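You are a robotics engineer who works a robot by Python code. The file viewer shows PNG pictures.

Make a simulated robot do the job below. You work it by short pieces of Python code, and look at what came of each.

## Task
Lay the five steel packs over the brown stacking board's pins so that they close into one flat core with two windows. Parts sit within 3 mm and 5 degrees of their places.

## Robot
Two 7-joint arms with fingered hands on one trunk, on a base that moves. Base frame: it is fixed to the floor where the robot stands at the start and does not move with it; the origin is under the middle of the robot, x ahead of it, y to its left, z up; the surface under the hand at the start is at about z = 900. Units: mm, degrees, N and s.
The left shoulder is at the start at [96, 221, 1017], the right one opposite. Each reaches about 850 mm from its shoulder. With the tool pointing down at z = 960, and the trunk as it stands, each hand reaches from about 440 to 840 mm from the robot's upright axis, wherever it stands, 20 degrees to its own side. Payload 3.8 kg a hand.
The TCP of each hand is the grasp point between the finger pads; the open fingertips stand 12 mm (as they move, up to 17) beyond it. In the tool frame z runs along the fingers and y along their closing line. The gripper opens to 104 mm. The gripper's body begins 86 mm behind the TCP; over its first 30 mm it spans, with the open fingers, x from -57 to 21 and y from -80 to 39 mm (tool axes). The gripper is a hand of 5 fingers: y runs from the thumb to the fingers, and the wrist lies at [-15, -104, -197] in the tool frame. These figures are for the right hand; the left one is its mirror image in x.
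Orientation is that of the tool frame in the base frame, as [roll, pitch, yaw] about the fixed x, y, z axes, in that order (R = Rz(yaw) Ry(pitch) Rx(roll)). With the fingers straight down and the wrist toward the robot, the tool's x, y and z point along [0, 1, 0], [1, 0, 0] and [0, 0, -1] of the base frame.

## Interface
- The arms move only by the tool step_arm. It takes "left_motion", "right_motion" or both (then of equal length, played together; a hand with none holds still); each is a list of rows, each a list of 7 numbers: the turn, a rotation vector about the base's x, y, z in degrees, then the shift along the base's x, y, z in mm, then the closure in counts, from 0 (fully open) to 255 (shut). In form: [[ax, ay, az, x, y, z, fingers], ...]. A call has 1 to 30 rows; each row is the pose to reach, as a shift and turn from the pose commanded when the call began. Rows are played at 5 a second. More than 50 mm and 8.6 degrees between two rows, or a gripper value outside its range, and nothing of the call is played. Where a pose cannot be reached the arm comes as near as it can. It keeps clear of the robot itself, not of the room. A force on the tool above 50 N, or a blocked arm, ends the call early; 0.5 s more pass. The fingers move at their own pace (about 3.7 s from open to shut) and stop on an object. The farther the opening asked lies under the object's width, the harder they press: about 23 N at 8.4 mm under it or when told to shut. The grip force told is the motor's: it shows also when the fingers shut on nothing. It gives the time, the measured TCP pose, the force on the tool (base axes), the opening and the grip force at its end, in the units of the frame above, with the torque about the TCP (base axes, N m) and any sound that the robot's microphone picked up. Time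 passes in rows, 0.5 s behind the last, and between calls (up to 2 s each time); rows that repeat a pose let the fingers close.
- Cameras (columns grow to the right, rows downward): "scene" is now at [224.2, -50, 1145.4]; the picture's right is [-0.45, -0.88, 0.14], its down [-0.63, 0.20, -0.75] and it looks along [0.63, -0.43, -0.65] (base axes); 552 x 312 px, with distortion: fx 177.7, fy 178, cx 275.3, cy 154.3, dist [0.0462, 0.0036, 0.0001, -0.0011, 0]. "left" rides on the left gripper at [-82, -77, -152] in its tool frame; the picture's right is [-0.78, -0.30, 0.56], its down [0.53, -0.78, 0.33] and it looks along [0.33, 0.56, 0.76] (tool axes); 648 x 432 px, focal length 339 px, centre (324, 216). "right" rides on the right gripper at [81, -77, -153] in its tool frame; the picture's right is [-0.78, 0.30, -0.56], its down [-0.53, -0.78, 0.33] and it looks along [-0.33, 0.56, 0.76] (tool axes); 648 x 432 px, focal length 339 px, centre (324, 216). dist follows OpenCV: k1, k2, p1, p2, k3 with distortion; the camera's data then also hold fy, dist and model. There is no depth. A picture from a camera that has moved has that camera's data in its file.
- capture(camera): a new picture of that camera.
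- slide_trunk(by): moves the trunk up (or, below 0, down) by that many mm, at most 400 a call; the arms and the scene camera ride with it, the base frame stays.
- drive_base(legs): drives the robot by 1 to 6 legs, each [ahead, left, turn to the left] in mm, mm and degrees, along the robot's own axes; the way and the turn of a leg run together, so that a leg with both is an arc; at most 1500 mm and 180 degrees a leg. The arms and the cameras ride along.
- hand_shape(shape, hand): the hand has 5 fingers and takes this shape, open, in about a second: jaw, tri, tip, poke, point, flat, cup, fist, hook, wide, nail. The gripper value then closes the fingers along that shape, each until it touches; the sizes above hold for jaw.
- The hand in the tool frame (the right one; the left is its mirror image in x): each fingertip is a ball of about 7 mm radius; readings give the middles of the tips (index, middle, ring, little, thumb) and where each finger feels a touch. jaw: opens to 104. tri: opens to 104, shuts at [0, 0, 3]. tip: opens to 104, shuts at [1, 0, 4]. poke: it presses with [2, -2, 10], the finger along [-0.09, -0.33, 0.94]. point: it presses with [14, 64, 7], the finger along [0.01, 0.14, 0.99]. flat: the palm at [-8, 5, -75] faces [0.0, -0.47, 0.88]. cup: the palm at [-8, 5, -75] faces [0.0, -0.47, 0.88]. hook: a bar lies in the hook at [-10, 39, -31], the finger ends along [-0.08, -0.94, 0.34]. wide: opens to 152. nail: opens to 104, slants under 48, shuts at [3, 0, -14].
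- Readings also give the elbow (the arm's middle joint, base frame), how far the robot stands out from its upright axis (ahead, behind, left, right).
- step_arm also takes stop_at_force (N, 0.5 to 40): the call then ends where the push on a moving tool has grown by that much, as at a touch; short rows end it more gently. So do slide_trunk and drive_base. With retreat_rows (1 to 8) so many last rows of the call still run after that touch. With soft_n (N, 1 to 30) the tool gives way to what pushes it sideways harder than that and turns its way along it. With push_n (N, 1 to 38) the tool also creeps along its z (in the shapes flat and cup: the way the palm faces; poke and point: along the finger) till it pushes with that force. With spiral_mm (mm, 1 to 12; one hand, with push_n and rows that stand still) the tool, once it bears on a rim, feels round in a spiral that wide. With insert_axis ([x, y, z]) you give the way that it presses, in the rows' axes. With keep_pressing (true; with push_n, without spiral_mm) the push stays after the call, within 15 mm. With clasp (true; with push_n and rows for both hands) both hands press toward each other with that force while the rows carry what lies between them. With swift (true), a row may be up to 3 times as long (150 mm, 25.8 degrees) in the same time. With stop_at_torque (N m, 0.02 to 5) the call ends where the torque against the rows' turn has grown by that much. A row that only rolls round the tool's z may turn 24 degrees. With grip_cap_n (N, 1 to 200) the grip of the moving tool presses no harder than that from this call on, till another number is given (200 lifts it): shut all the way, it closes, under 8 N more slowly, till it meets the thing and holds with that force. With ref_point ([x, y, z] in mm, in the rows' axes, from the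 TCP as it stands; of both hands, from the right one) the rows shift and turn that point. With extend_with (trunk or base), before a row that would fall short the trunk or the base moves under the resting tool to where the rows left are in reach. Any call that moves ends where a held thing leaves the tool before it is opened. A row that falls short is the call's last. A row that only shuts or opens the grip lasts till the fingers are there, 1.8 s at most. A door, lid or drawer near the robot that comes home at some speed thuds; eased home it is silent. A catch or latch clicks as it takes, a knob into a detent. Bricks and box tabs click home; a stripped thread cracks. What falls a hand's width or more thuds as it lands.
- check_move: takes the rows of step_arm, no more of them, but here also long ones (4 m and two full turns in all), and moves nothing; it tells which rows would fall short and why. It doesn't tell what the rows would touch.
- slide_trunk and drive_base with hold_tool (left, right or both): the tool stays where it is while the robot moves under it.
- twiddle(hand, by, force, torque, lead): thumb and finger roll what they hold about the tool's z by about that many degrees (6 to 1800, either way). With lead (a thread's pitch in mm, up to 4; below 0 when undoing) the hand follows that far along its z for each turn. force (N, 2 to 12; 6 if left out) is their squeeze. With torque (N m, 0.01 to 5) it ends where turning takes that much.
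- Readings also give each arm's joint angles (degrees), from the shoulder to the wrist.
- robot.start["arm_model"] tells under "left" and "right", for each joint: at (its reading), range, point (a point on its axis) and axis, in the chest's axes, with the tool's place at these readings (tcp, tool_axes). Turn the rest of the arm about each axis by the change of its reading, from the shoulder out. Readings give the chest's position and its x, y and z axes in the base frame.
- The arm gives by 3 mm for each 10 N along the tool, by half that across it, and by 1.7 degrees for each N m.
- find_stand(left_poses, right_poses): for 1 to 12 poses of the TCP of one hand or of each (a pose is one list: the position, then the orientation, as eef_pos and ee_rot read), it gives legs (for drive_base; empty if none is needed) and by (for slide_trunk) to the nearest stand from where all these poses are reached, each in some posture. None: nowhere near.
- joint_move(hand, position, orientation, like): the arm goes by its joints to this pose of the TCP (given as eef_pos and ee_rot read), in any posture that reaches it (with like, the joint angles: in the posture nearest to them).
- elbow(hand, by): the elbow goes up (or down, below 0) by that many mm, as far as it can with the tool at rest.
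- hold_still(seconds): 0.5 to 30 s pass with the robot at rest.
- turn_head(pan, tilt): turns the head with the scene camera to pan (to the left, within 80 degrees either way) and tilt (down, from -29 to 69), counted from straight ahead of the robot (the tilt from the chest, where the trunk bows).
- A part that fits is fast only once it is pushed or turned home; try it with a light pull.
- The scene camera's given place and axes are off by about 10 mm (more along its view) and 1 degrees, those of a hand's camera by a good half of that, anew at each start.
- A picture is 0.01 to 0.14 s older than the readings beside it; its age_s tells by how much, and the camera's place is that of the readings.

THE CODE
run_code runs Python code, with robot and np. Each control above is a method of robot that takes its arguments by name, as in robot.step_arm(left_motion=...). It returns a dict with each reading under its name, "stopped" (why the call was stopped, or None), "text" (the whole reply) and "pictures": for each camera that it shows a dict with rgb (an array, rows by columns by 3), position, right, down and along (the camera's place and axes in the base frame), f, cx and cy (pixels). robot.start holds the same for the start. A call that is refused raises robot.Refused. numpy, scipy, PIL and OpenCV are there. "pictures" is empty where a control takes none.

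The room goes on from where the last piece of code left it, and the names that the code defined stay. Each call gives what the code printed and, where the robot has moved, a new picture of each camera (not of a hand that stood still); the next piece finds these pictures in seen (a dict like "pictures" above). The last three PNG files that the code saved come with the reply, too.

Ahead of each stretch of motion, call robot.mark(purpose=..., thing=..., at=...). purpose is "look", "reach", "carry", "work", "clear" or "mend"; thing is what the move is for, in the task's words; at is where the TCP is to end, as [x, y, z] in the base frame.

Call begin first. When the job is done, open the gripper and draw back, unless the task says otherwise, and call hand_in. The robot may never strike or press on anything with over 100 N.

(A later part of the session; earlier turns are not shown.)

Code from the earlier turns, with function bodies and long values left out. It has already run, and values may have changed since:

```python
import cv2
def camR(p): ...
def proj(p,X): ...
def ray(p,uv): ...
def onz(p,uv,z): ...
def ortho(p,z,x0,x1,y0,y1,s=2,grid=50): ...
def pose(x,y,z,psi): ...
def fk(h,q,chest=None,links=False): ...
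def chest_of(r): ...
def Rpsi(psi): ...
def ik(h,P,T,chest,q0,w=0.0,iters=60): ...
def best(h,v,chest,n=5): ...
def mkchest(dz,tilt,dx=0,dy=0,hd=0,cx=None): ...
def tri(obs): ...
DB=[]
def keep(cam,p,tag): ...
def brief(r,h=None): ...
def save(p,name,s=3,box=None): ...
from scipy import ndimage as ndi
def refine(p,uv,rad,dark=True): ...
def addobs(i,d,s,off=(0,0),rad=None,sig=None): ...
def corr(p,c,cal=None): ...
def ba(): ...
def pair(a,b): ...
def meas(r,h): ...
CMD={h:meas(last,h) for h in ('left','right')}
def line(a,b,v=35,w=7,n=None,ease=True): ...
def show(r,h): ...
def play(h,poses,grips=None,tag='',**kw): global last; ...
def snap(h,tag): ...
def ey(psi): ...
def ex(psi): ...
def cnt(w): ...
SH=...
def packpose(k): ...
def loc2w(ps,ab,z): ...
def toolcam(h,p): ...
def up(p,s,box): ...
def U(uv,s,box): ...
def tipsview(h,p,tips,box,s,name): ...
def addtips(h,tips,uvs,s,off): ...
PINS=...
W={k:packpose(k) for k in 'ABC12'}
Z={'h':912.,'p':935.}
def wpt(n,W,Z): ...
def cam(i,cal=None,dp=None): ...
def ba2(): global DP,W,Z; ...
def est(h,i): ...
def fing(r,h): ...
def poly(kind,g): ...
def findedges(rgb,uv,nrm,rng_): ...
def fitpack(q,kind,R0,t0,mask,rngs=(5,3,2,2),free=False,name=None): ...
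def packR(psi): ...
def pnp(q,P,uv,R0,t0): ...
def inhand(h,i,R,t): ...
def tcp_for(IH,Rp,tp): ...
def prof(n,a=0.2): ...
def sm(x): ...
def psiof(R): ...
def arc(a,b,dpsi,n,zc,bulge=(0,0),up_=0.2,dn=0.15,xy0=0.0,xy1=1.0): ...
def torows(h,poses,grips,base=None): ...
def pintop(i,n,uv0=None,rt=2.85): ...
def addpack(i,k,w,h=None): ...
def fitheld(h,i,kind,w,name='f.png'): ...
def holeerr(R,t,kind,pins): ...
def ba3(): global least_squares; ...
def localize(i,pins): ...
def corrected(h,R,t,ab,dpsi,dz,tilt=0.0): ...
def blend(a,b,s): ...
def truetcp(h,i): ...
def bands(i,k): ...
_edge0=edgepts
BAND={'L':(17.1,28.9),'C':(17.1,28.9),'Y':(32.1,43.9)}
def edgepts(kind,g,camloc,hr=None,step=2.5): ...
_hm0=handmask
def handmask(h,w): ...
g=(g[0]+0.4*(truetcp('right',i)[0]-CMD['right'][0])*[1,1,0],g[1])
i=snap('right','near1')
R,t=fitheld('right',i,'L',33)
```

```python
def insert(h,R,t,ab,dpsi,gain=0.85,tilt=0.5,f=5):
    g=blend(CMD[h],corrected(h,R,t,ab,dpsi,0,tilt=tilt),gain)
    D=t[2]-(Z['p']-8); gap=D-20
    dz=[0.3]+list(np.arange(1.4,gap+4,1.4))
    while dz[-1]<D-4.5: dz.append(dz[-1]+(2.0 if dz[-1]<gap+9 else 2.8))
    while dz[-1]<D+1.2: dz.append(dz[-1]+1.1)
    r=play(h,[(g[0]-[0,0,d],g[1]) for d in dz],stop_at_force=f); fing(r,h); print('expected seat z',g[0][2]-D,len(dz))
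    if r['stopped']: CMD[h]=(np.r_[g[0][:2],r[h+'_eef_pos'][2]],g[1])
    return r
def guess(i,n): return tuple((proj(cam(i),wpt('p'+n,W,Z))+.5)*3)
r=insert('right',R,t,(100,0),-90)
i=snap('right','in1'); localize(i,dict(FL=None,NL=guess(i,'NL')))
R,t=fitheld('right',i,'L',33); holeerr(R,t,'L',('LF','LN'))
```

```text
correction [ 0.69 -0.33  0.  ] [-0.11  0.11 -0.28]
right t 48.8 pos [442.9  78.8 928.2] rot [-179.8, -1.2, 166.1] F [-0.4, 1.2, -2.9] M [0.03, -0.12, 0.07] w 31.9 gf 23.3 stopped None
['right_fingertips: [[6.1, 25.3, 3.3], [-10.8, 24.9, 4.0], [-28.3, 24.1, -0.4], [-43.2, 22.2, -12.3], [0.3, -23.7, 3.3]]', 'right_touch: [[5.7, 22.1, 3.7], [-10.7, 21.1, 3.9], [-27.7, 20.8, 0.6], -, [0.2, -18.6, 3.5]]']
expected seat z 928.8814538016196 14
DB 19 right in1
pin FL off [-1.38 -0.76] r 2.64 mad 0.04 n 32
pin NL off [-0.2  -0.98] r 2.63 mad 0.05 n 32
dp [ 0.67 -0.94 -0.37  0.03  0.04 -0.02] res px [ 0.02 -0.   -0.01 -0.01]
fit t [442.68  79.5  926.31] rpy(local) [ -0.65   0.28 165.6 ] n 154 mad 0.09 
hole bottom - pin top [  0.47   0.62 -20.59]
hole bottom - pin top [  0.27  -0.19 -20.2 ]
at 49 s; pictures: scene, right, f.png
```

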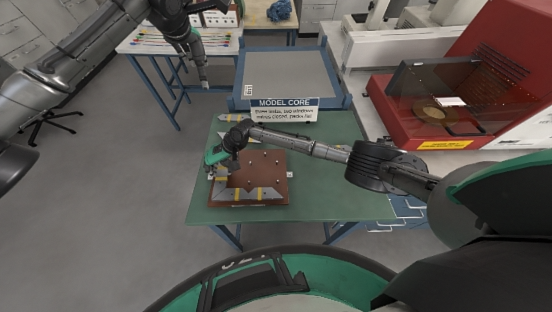

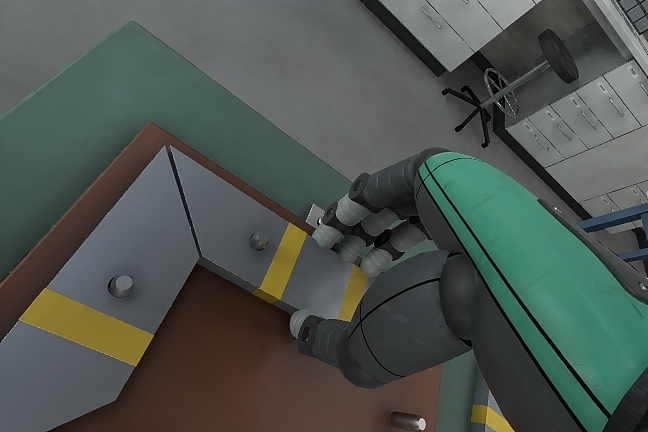

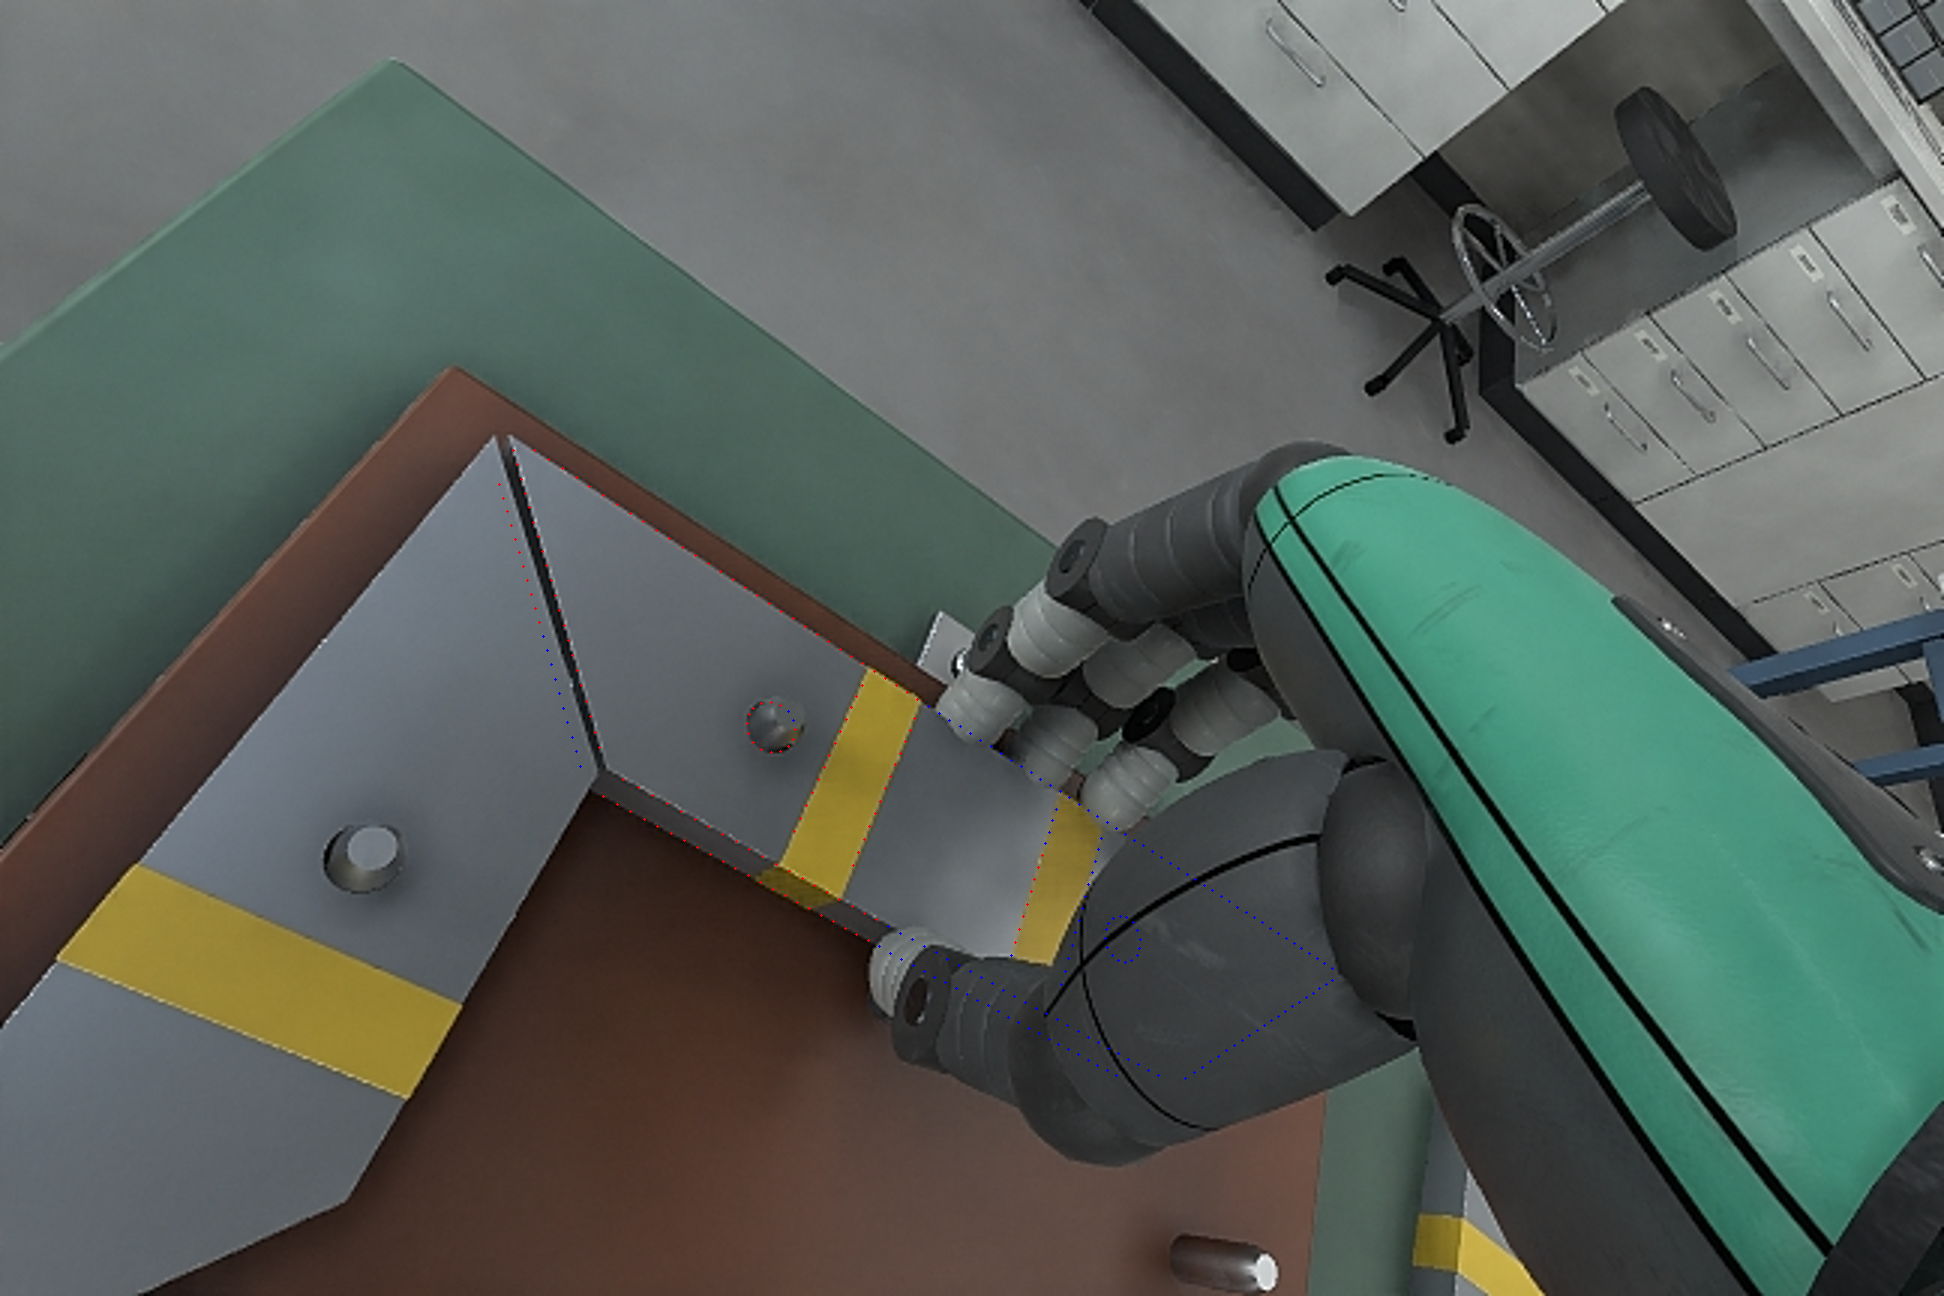

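```python
P,Rc=CMD['right']
robot.mark(purpose='clear',thing='steel pack (left outer limb)',at=[float(P[0]),float(P[1]),972])
r=play('right',[(P+[0,0,d],Rc) for d in (0,1,5,14,28,44)],[cnt(52)]*6); fing(r,'right')
i=snap('right','after1'); save(DB[i]['p'],'r1.png',2)
assert not r['stopped'] and r['right_gripper_width']>45
g2=loc2w(W['2'],(0,0),0)[0]; R2=Rpsi(W['2'][2])
robot.mark(purpose='reach',thing='steel pack (right outer limb)',at=[float(g2[0]),float(g2[1]),913])
ps=arc(CMD['right'],(g2+[0,0,942],R2),-87,18,980,up_=0.2,dn=0.35)
c=robot.check_move(right_motion=torows('right',ps,[cnt(56)]*len(ps))); print(c['text'])
assert c['text'].startswith('every row')
r=play('right',ps,cnt(56)); fing(r,'right'); print(r['right_joint angles'])
i=snap('right','over2'); print(est('right',i)[0],CMD['right'][0])
R,t=fitpack(cam(i),'L',packR(W['2'][2]),[*W['2'][:2],Z['h']],handmask('right',50),rngs=(5,3,2,2),name='f.png'); print(W['2'])
```

```text
right t 51.3 pos [439.2  77.9 970.9] rot [-179.6, -1.6, 166.2] F [-0.6, 1.1, 0.2] M [-0.01, 0.02, 0.05] w 52.3 gf 0.0 stopped None
['right_fingertips: [[6.4, 33.0, 3.9], [-11.0, 33.1, 4.3], [-28.2, 34.2, 0.1], [-42.9, 36.2, -12.1], [-0.3, -33.8, 2.9]]']
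DB 20 right after1
every row is in reach
right fingertips at the last pose, as now bent (base frame): [[477.0, -367.0, 938.0], [474.0, -384.0, 938.0], [471.0, -401.0, 942.0], [471.0, -416.0, 954.0], [410.0, -360.0, 939.0]]
right t 55.3 pos [ 442.3 -368.6  942.4] rot [179.9, -0.1, 79.2] F [-0.9, -0.3, 0.4] M [0.01, 0.0, 0.01] w 55.5 gf 0.2 stopped None
['right_fingertips: [[5.8, 35.3, 3.9], [-11.0, 35.3, 4.0], [-27.6, 35.3, 0.5], [-44.0, 37.7, -12.3], [-0.8, -36.8, 3.6]]']
[10.9, 68.5, -39.1, 104.1, 28.9, -45.3, 57.4]
DB 21 right over2
[ 443.4  -368.6   942.26] [ 443.84 -367.06  942.  ]
fit t [ 444.3  -367.22  912.18] rpy(local) [   1.08    0.09 -101.  ] n 211 mad 0.10 
[ 443.84 -367.06  -10.91]
at 55 s; pictures: scene, right, r1.png, f.png
```

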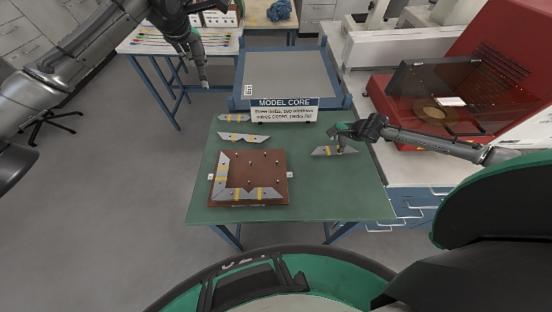

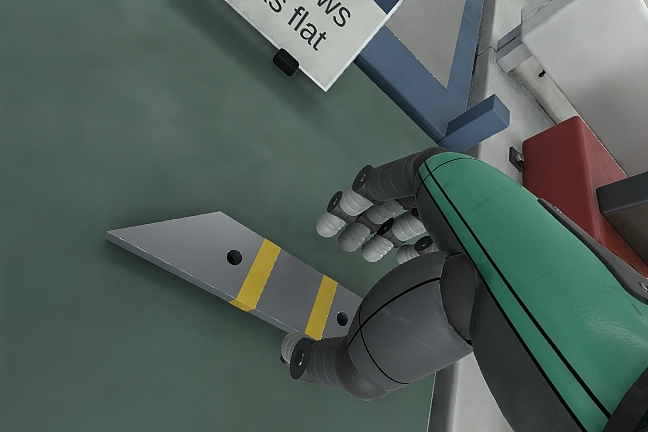

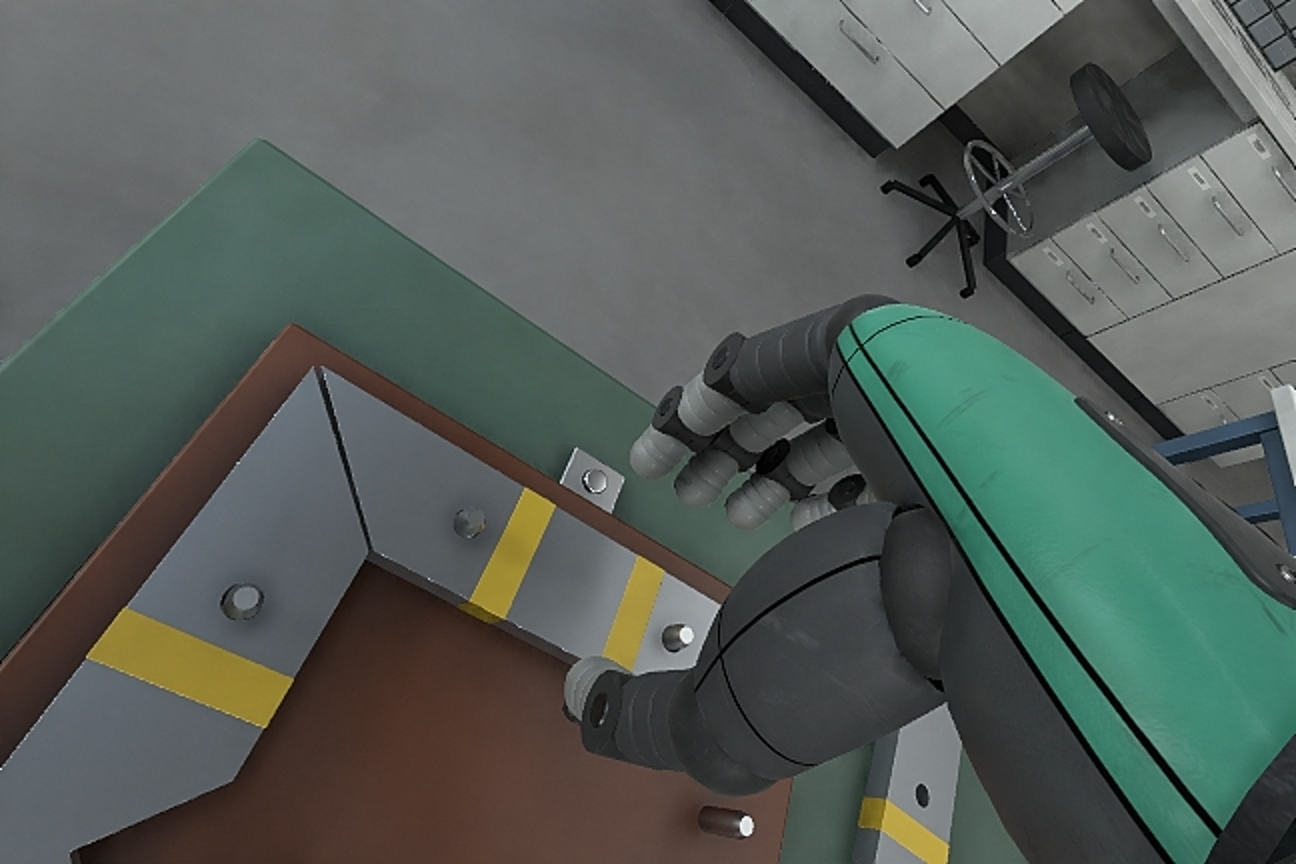

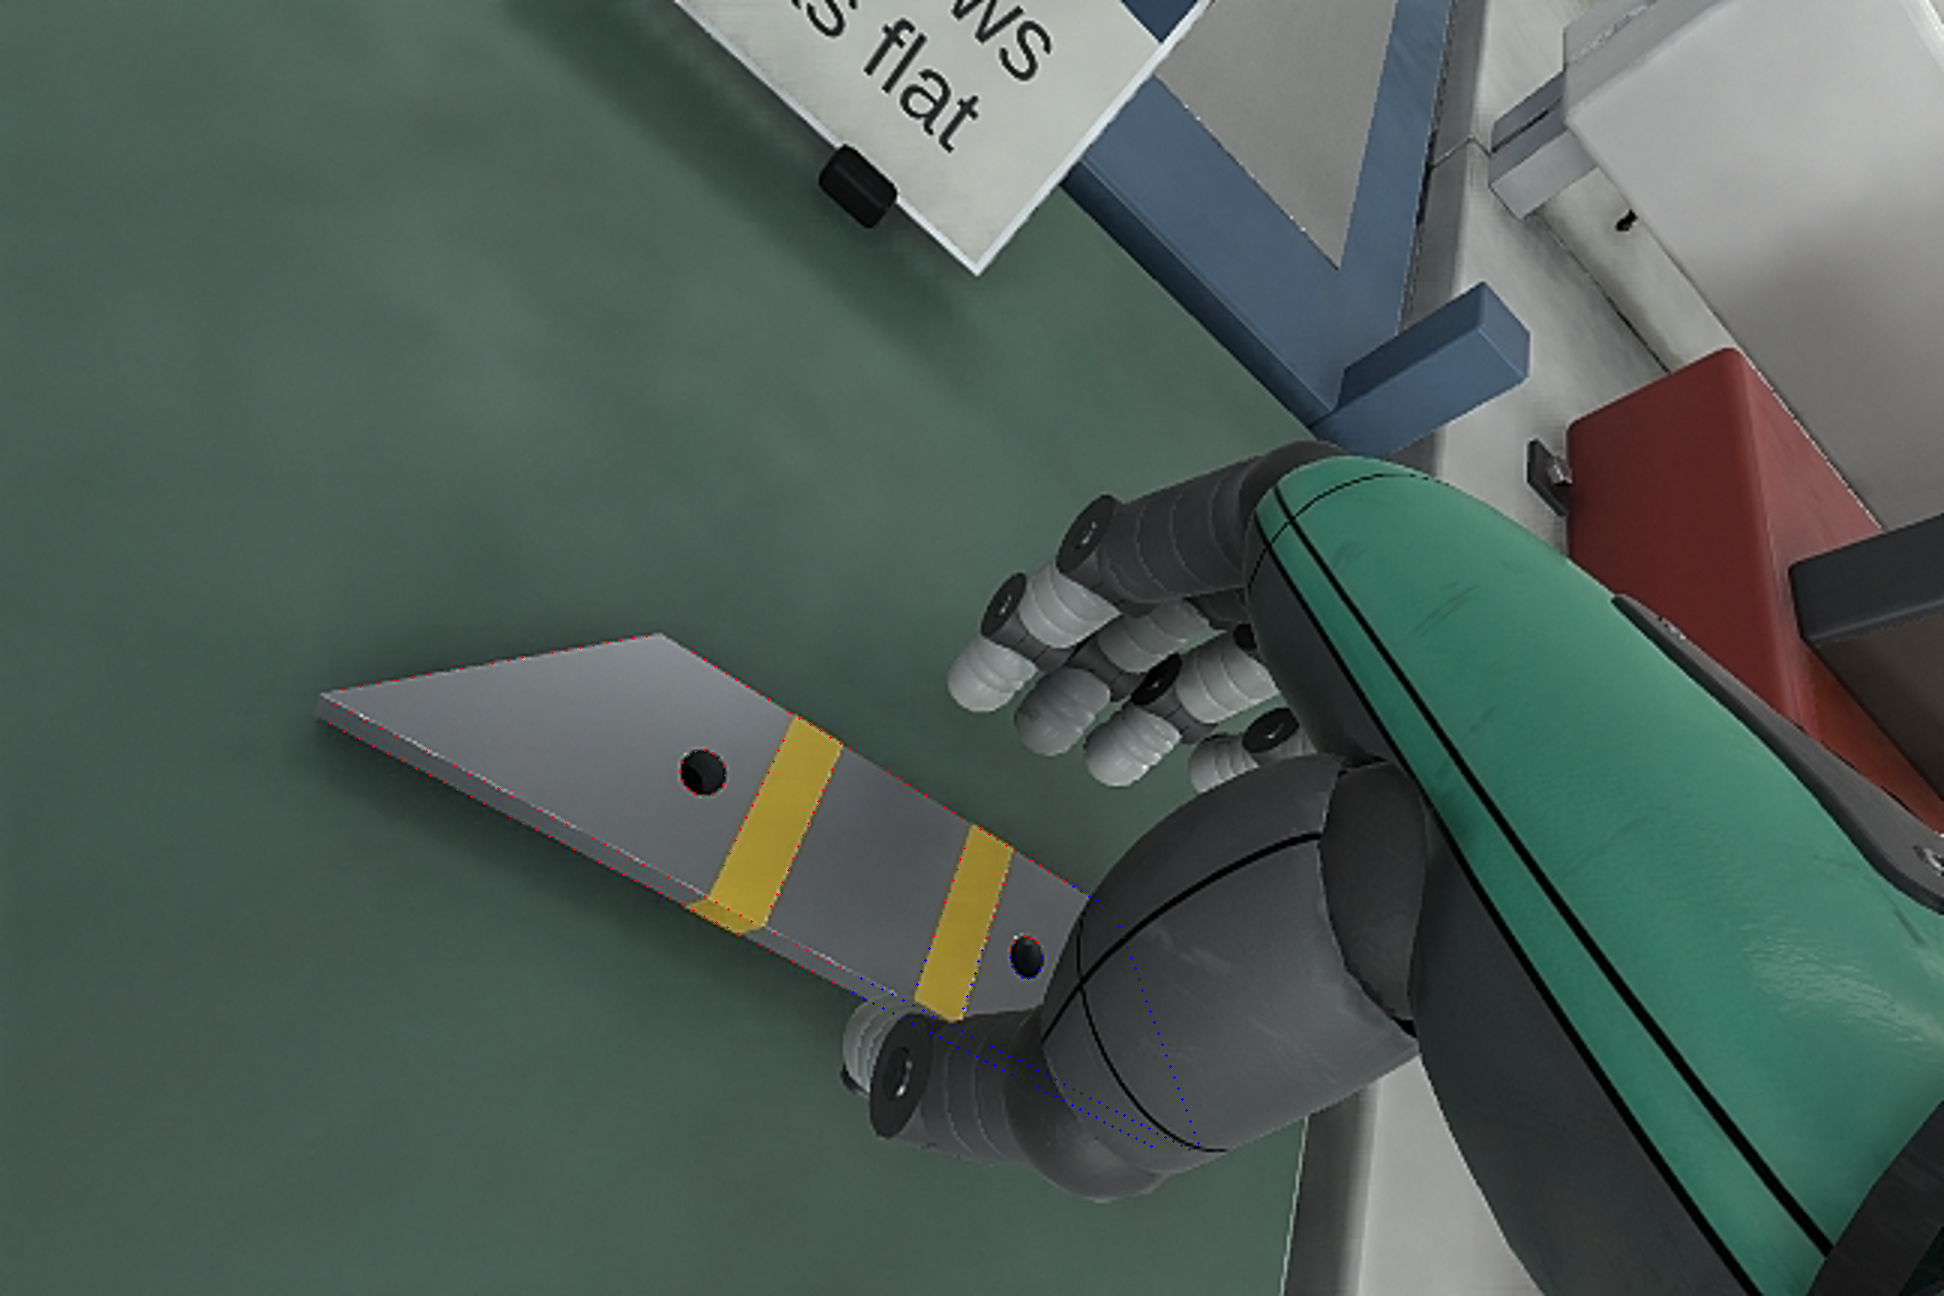

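```python
g2=loc2w(W['2'],(2,0.4),0)[0]
r=play('right',[(g2+[0,0,z],R2) for z in (937,932,927,922.5,918.5,915.5,913.8,913.0)],stop_at_force=4); fing(r,'right')
if r['right_eef_pos'][2]<915.5:
    r=play('right',[(g2+[0,0,913.0],R2)]*4,[155,190,225,255]); fing(r,'right')
i=snap('right','grip2')
R,t=fitpack(cam(i),'L',packR(W['2'][2]),[*W['2'][:2],Z['h']],handmask('right',33),rngs=(7,5,3,2,2),name='f.png')
IH=inhand('right',i,R,t); print(IH[1])
```

```text
right t 57.3 pos [ 445.8 -365.4  913.5] rot [179.9, 0.0, 79.2] F [-0.8, 0.8, 0.3] M [-0.01, 0.0, 0.01] w 55.5 gf 0.1 stopped None
['right_fingertips: [[5.8, 35.3, 3.9], [-11.0, 35.3, 4.0], [-27.6, 35.3, 0.5], [-44.0, 37.7, -12.3], [-0.8, -36.8, 3.6]]']
right t 59.5 pos [ 445.8 -365.6  913.7] rot [179.8, 0.0, 79.3] F [-1.0, 0.3, 0.4] M [-0.01, -0.02, 0.01] w 30.4 gf 23.1 stopped None
['right_fingertips: [[7.5, 22.0, 4.4], [-10.7, 22.5, 3.4], [-27.7, 21.5, 0.2], [-42.7, 17.4, -12.0], [-0.3, -27.6, 2.8]]', 'right_touch: [[7.0, 18.0, 3.7], [-11.2, 16.8, 4.6], [-28.5, 16.9, 1.8], -, [0.1, -23.0, 3.0]]']
DB 22 right grip2
fit t [ 442.84 -367.93  911.1 ] rpy(local) [   0.74   -0.12 -101.41] n 169 mad 0.09 
[-1.79 -2.52  2.14]
at 60 s; pictures: scene, right, f.png
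```

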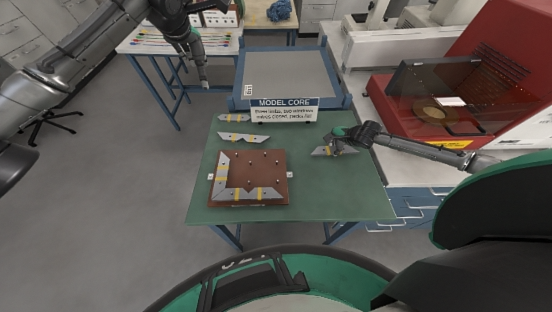

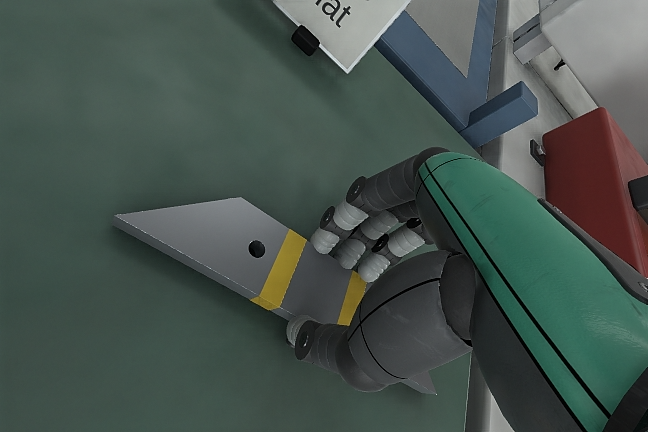

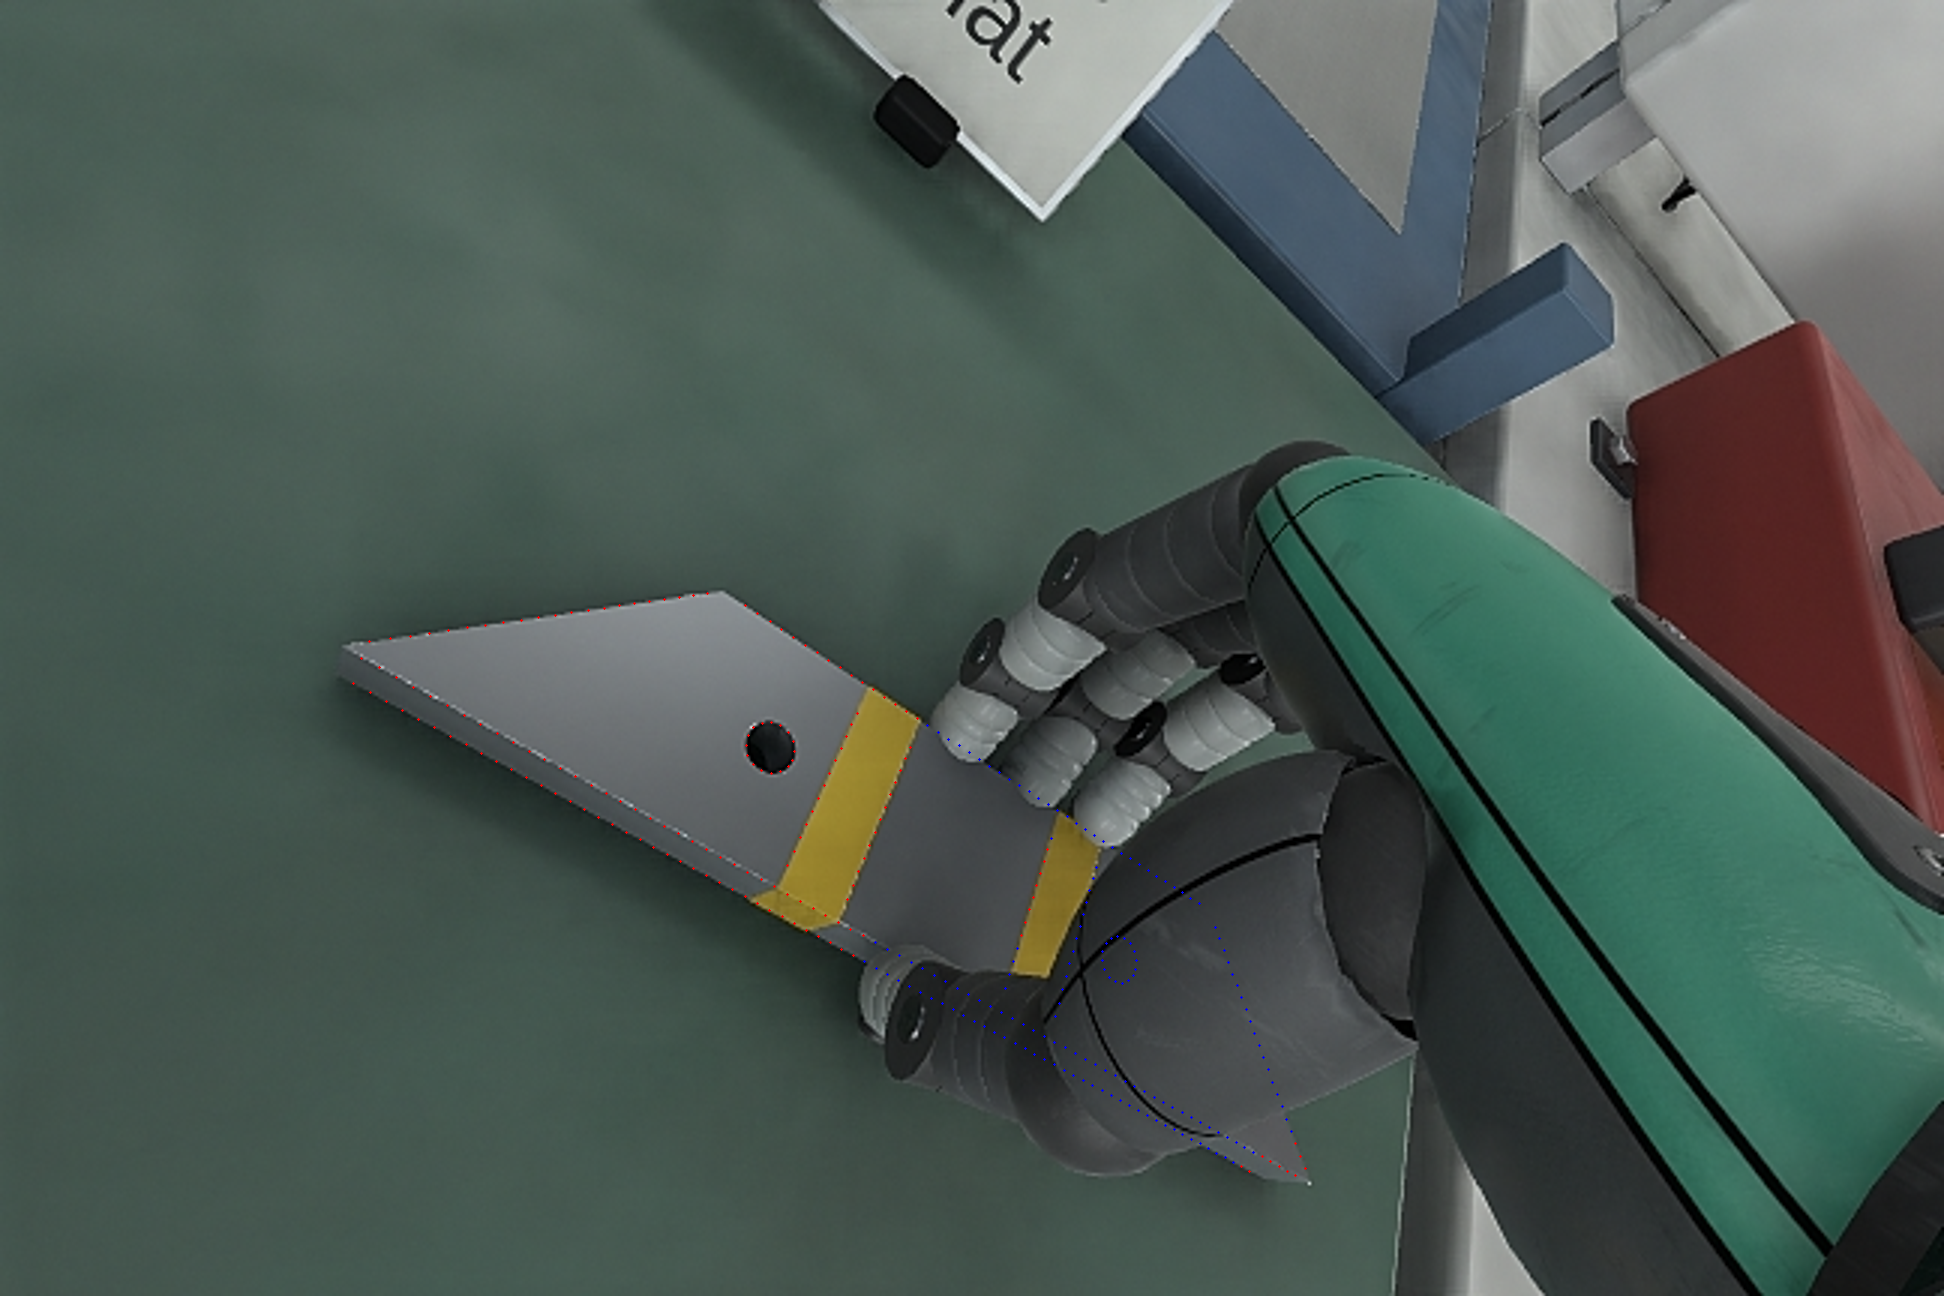

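```python
goal=tcp_for(IH,packR(W['board'][2]+90),loc2w(W['board'],(-100,0),959)[0]); goal=(goal[0],Rpsi(psiof(goal[1]))); print(goal[0],psiof(goal[1]))
robot.mark(purpose='carry',thing='steel pack (right outer limb)',at=[float(goal[0][0]),float(goal[0][1]),929])
P,Rc=CMD['right']
ps=[(P+[0,0,d],Rc) for d in (3,9)]+arc((P+[0,0,14],Rc),goal,88,19,975,(0,0),up_=0.25,dn=0.22)
c=robot.check_move(right_motion=torows('right',ps,[255]*len(ps))); print(c['text'])
assert c['text'].startswith('every row')
r=play('right',ps); fing(r,'right'); print(r['right_joint angles'])
i=snap('right','hover2'); save(DB[i]['p'],'r.png'); print({n:np.round(guess(i,n)) for n in PINS})
```

```text
[ 393.54 -111.95  961.11] 76.77913641810746
every row is in reach
right fingertips at the last pose, as now bent (base frame): [[391.0, -89.0, 957.0], [409.0, -93.0, 957.0], [425.0, -97.0, 961.0], [438.0, -104.0, 973.0], [387.0, -138.0, 958.0]]
right t 64.1 pos [ 393.7 -112.7  960.8] rot [-179.9, -0.3, 166.6] F [-1.2, -0.3, -5.1] M [0.05, 0.03, 0.0] w 29.1 gf 23.4 stopped None
['right_fingertips: [[7.5, 22.0, 4.4], [-10.7, 22.5, 3.4], [-27.6, 21.6, 1.0], [-42.7, 17.4, -12.0], [-0.3, -27.6, 2.8]]', 'right_touch: [[6.8, 17.9, 4.3], [-9.9, 17.9, 3.1], [-26.4, 16.9, 2.5], -, [-0.2, -22.2, 3.0]]']
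[33.7, 50.2, -57.9, 103.0, 78.1, -52.8, -40.8]
DB 23 right hover2
{'FL': array([1276.,  544.]), 'FR': array([1216.,  863.]), 'NL': array([855., 182.]), 'NR': array([648., 478.]), 'LF': array([1211.,  370.]), 'LN': array([1022.,  197.]), 'CF': array([1147.,  606.]), 'CN': array([907., 420.]), 'RF': array([1049.,  965.]), 'RN': array([723., 776.])}
at 64 s; pictures: scene, right, r.png
```

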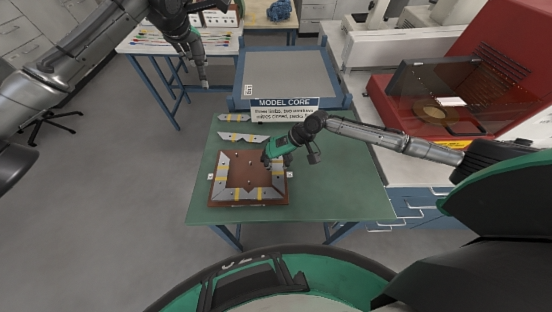

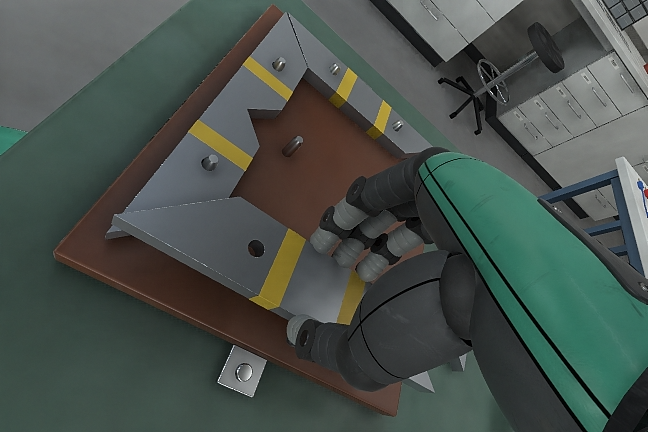

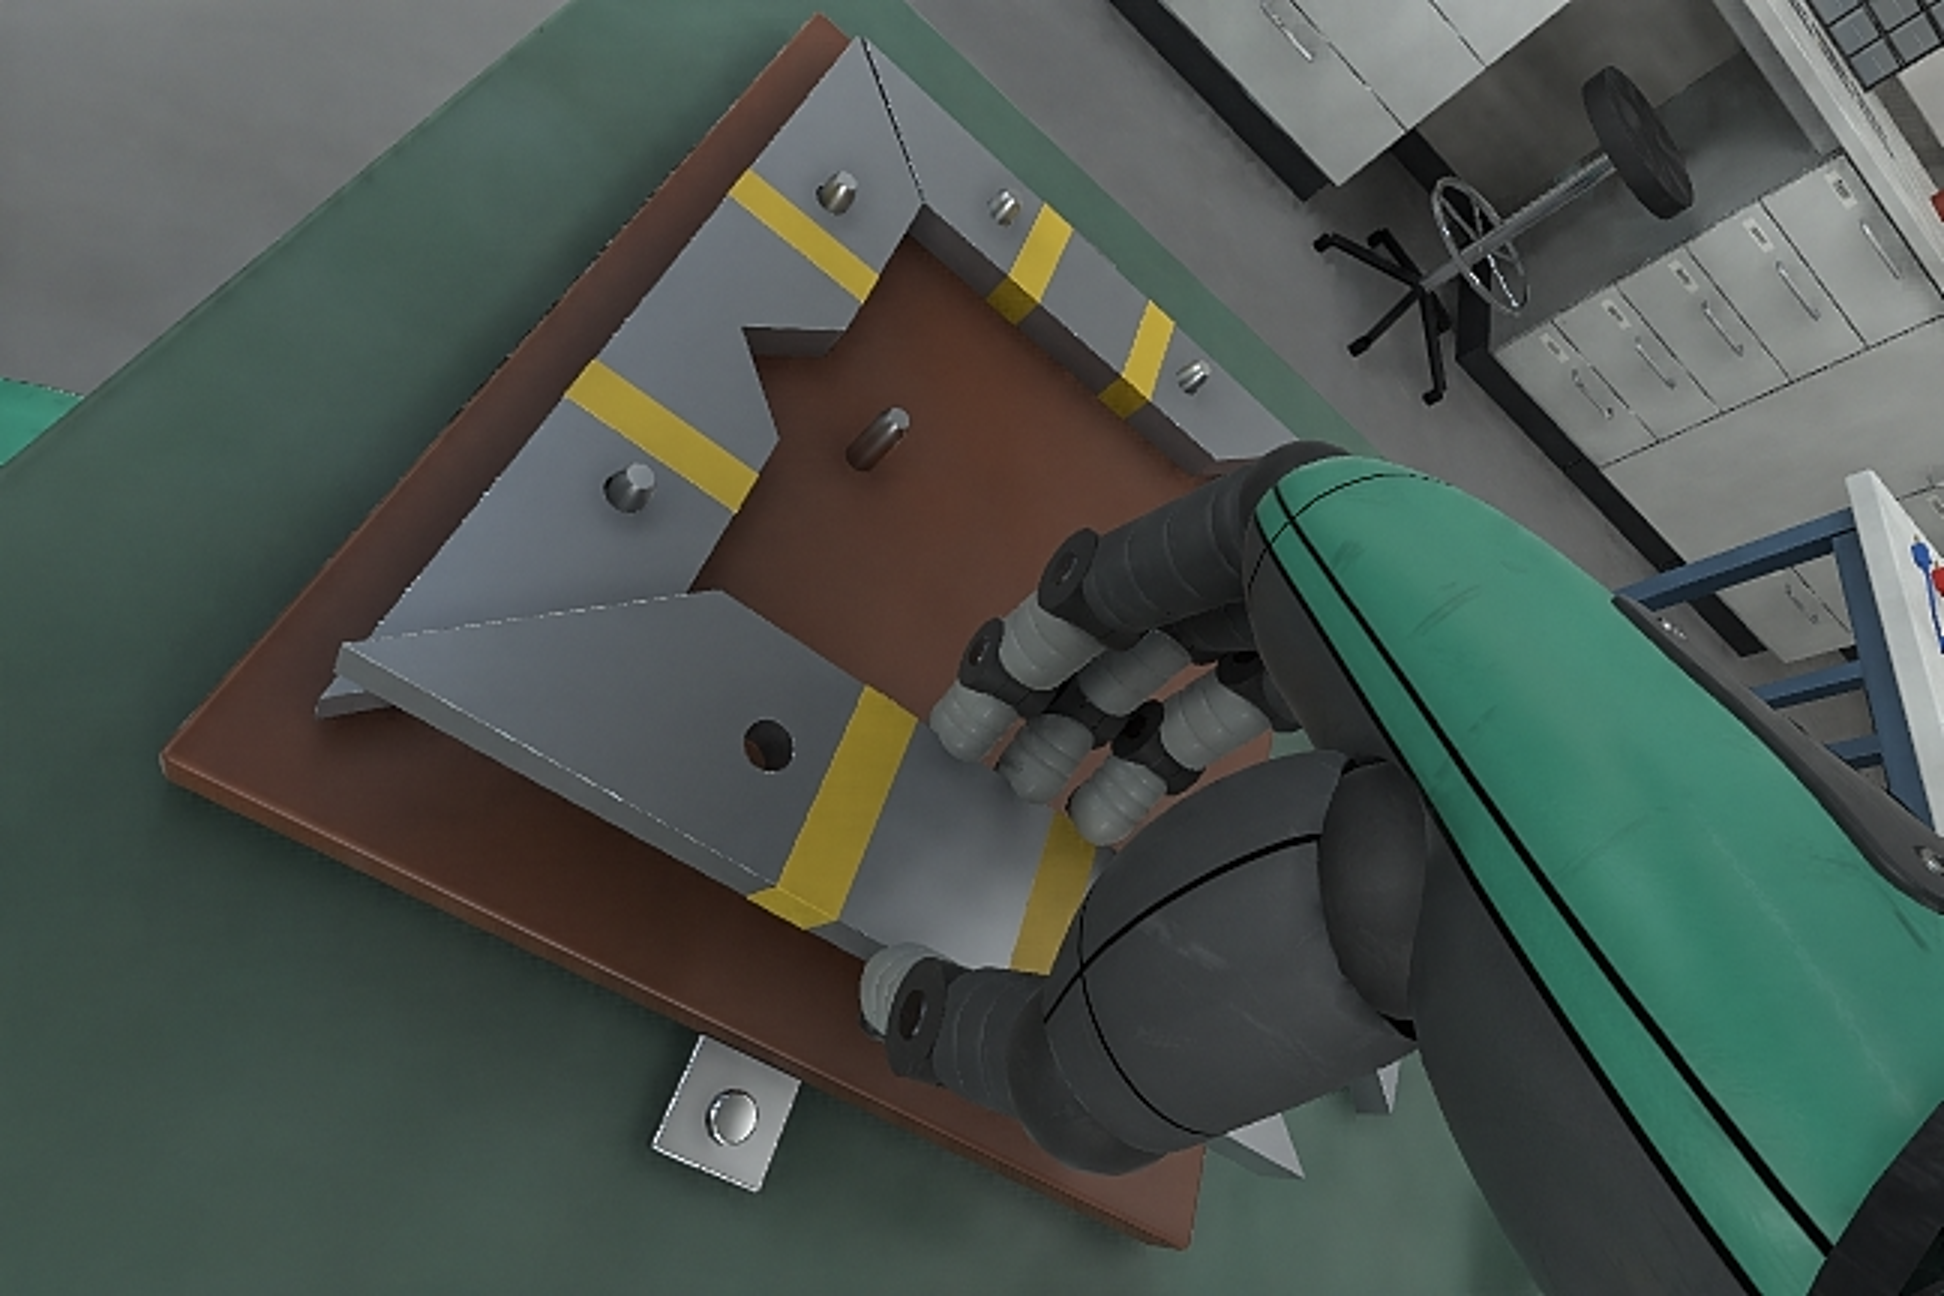

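```python
localize(i,dict(NR=(641,473),CN=(899,416),NL=(845,177),LF=(1202,367)))
R,t=fitheld('right',i,'L',33); holeerr(R,t,'L',('RF','RN'))
def maskheld(q,m,kind,R,t):
    V=SH[kind]; P=np.r_[np.c_[V,0*V[:,0]],np.c_[V,-12+0*V[:,0]]]@R.T+t
    mm=np.zeros_like(m); cv2.fillConvexPoly(mm,cv2.convexHull(np.round(proj(q,P)).astype(np.int32)),1)
    return m|cv2.dilate(mm,np.ones((7,7),np.uint8))
def fitlaid(i,kind,ab,dpsi,m):
    c=loc2w(W['board'],ab,Z['p']-8)[0]; Rr,tt=fitpack(cam(i),kind,packR(W['board'][2]+dpsi),c,m,rngs=(2.5,2,2)); print('   laid off',tt-c); return Rr,tt
fitlaid(i,'Y',(0,-80),180,maskheld(cam(i),handmask('right',33),'L',R,t))
fitlaid(13,'Y',(0,-80),180,handmask('right',33))
print(truetcp('right',i)[0]-CMD['right'][0])
```

```text
pin NR off [-1.44 -0.42] r 2.62 mad 0.07 n 32
pin CN off [-2.01 -0.59] r 2.68 mad 0.15 n 32
pin NL off [-2.02 -1.02] r 2.46 mad 0.17 n 32
pin LF off [-5.81 -3.81] r 2.06 mad 0.12 n 32
dp [-0.11  0.19 -1.77 -0.1   0.56 -0.06] res px [ 0.1  -0.3  -0.42  0.17 -0.27  0.41  0.74 -0.25]
fit t [ 394.4  -116.65  959.58] rpy(local) [  0.59  -0.01 -13.98] n 166 mad 0.15 
hole bottom - pin top [-0.3  -1.82 12.88]
hole bottom - pin top [-0.24 -1.58 12.87]
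fit t [340.33   0.35 927.97] rpy(local) [-0.37  0.12 76.22] n 261 mad 0.11 
   laid off [-0.52 -1.01  1.27]
fit t [340.56   1.38 926.96] rpy(local) [ 0.01 -0.11 76.1 ] n 173 mad 0.08 
   laid off [-0.29  0.02  0.26]
[ 1.25 -2.32  0.33]
at 64 s; pictures: f.png
```

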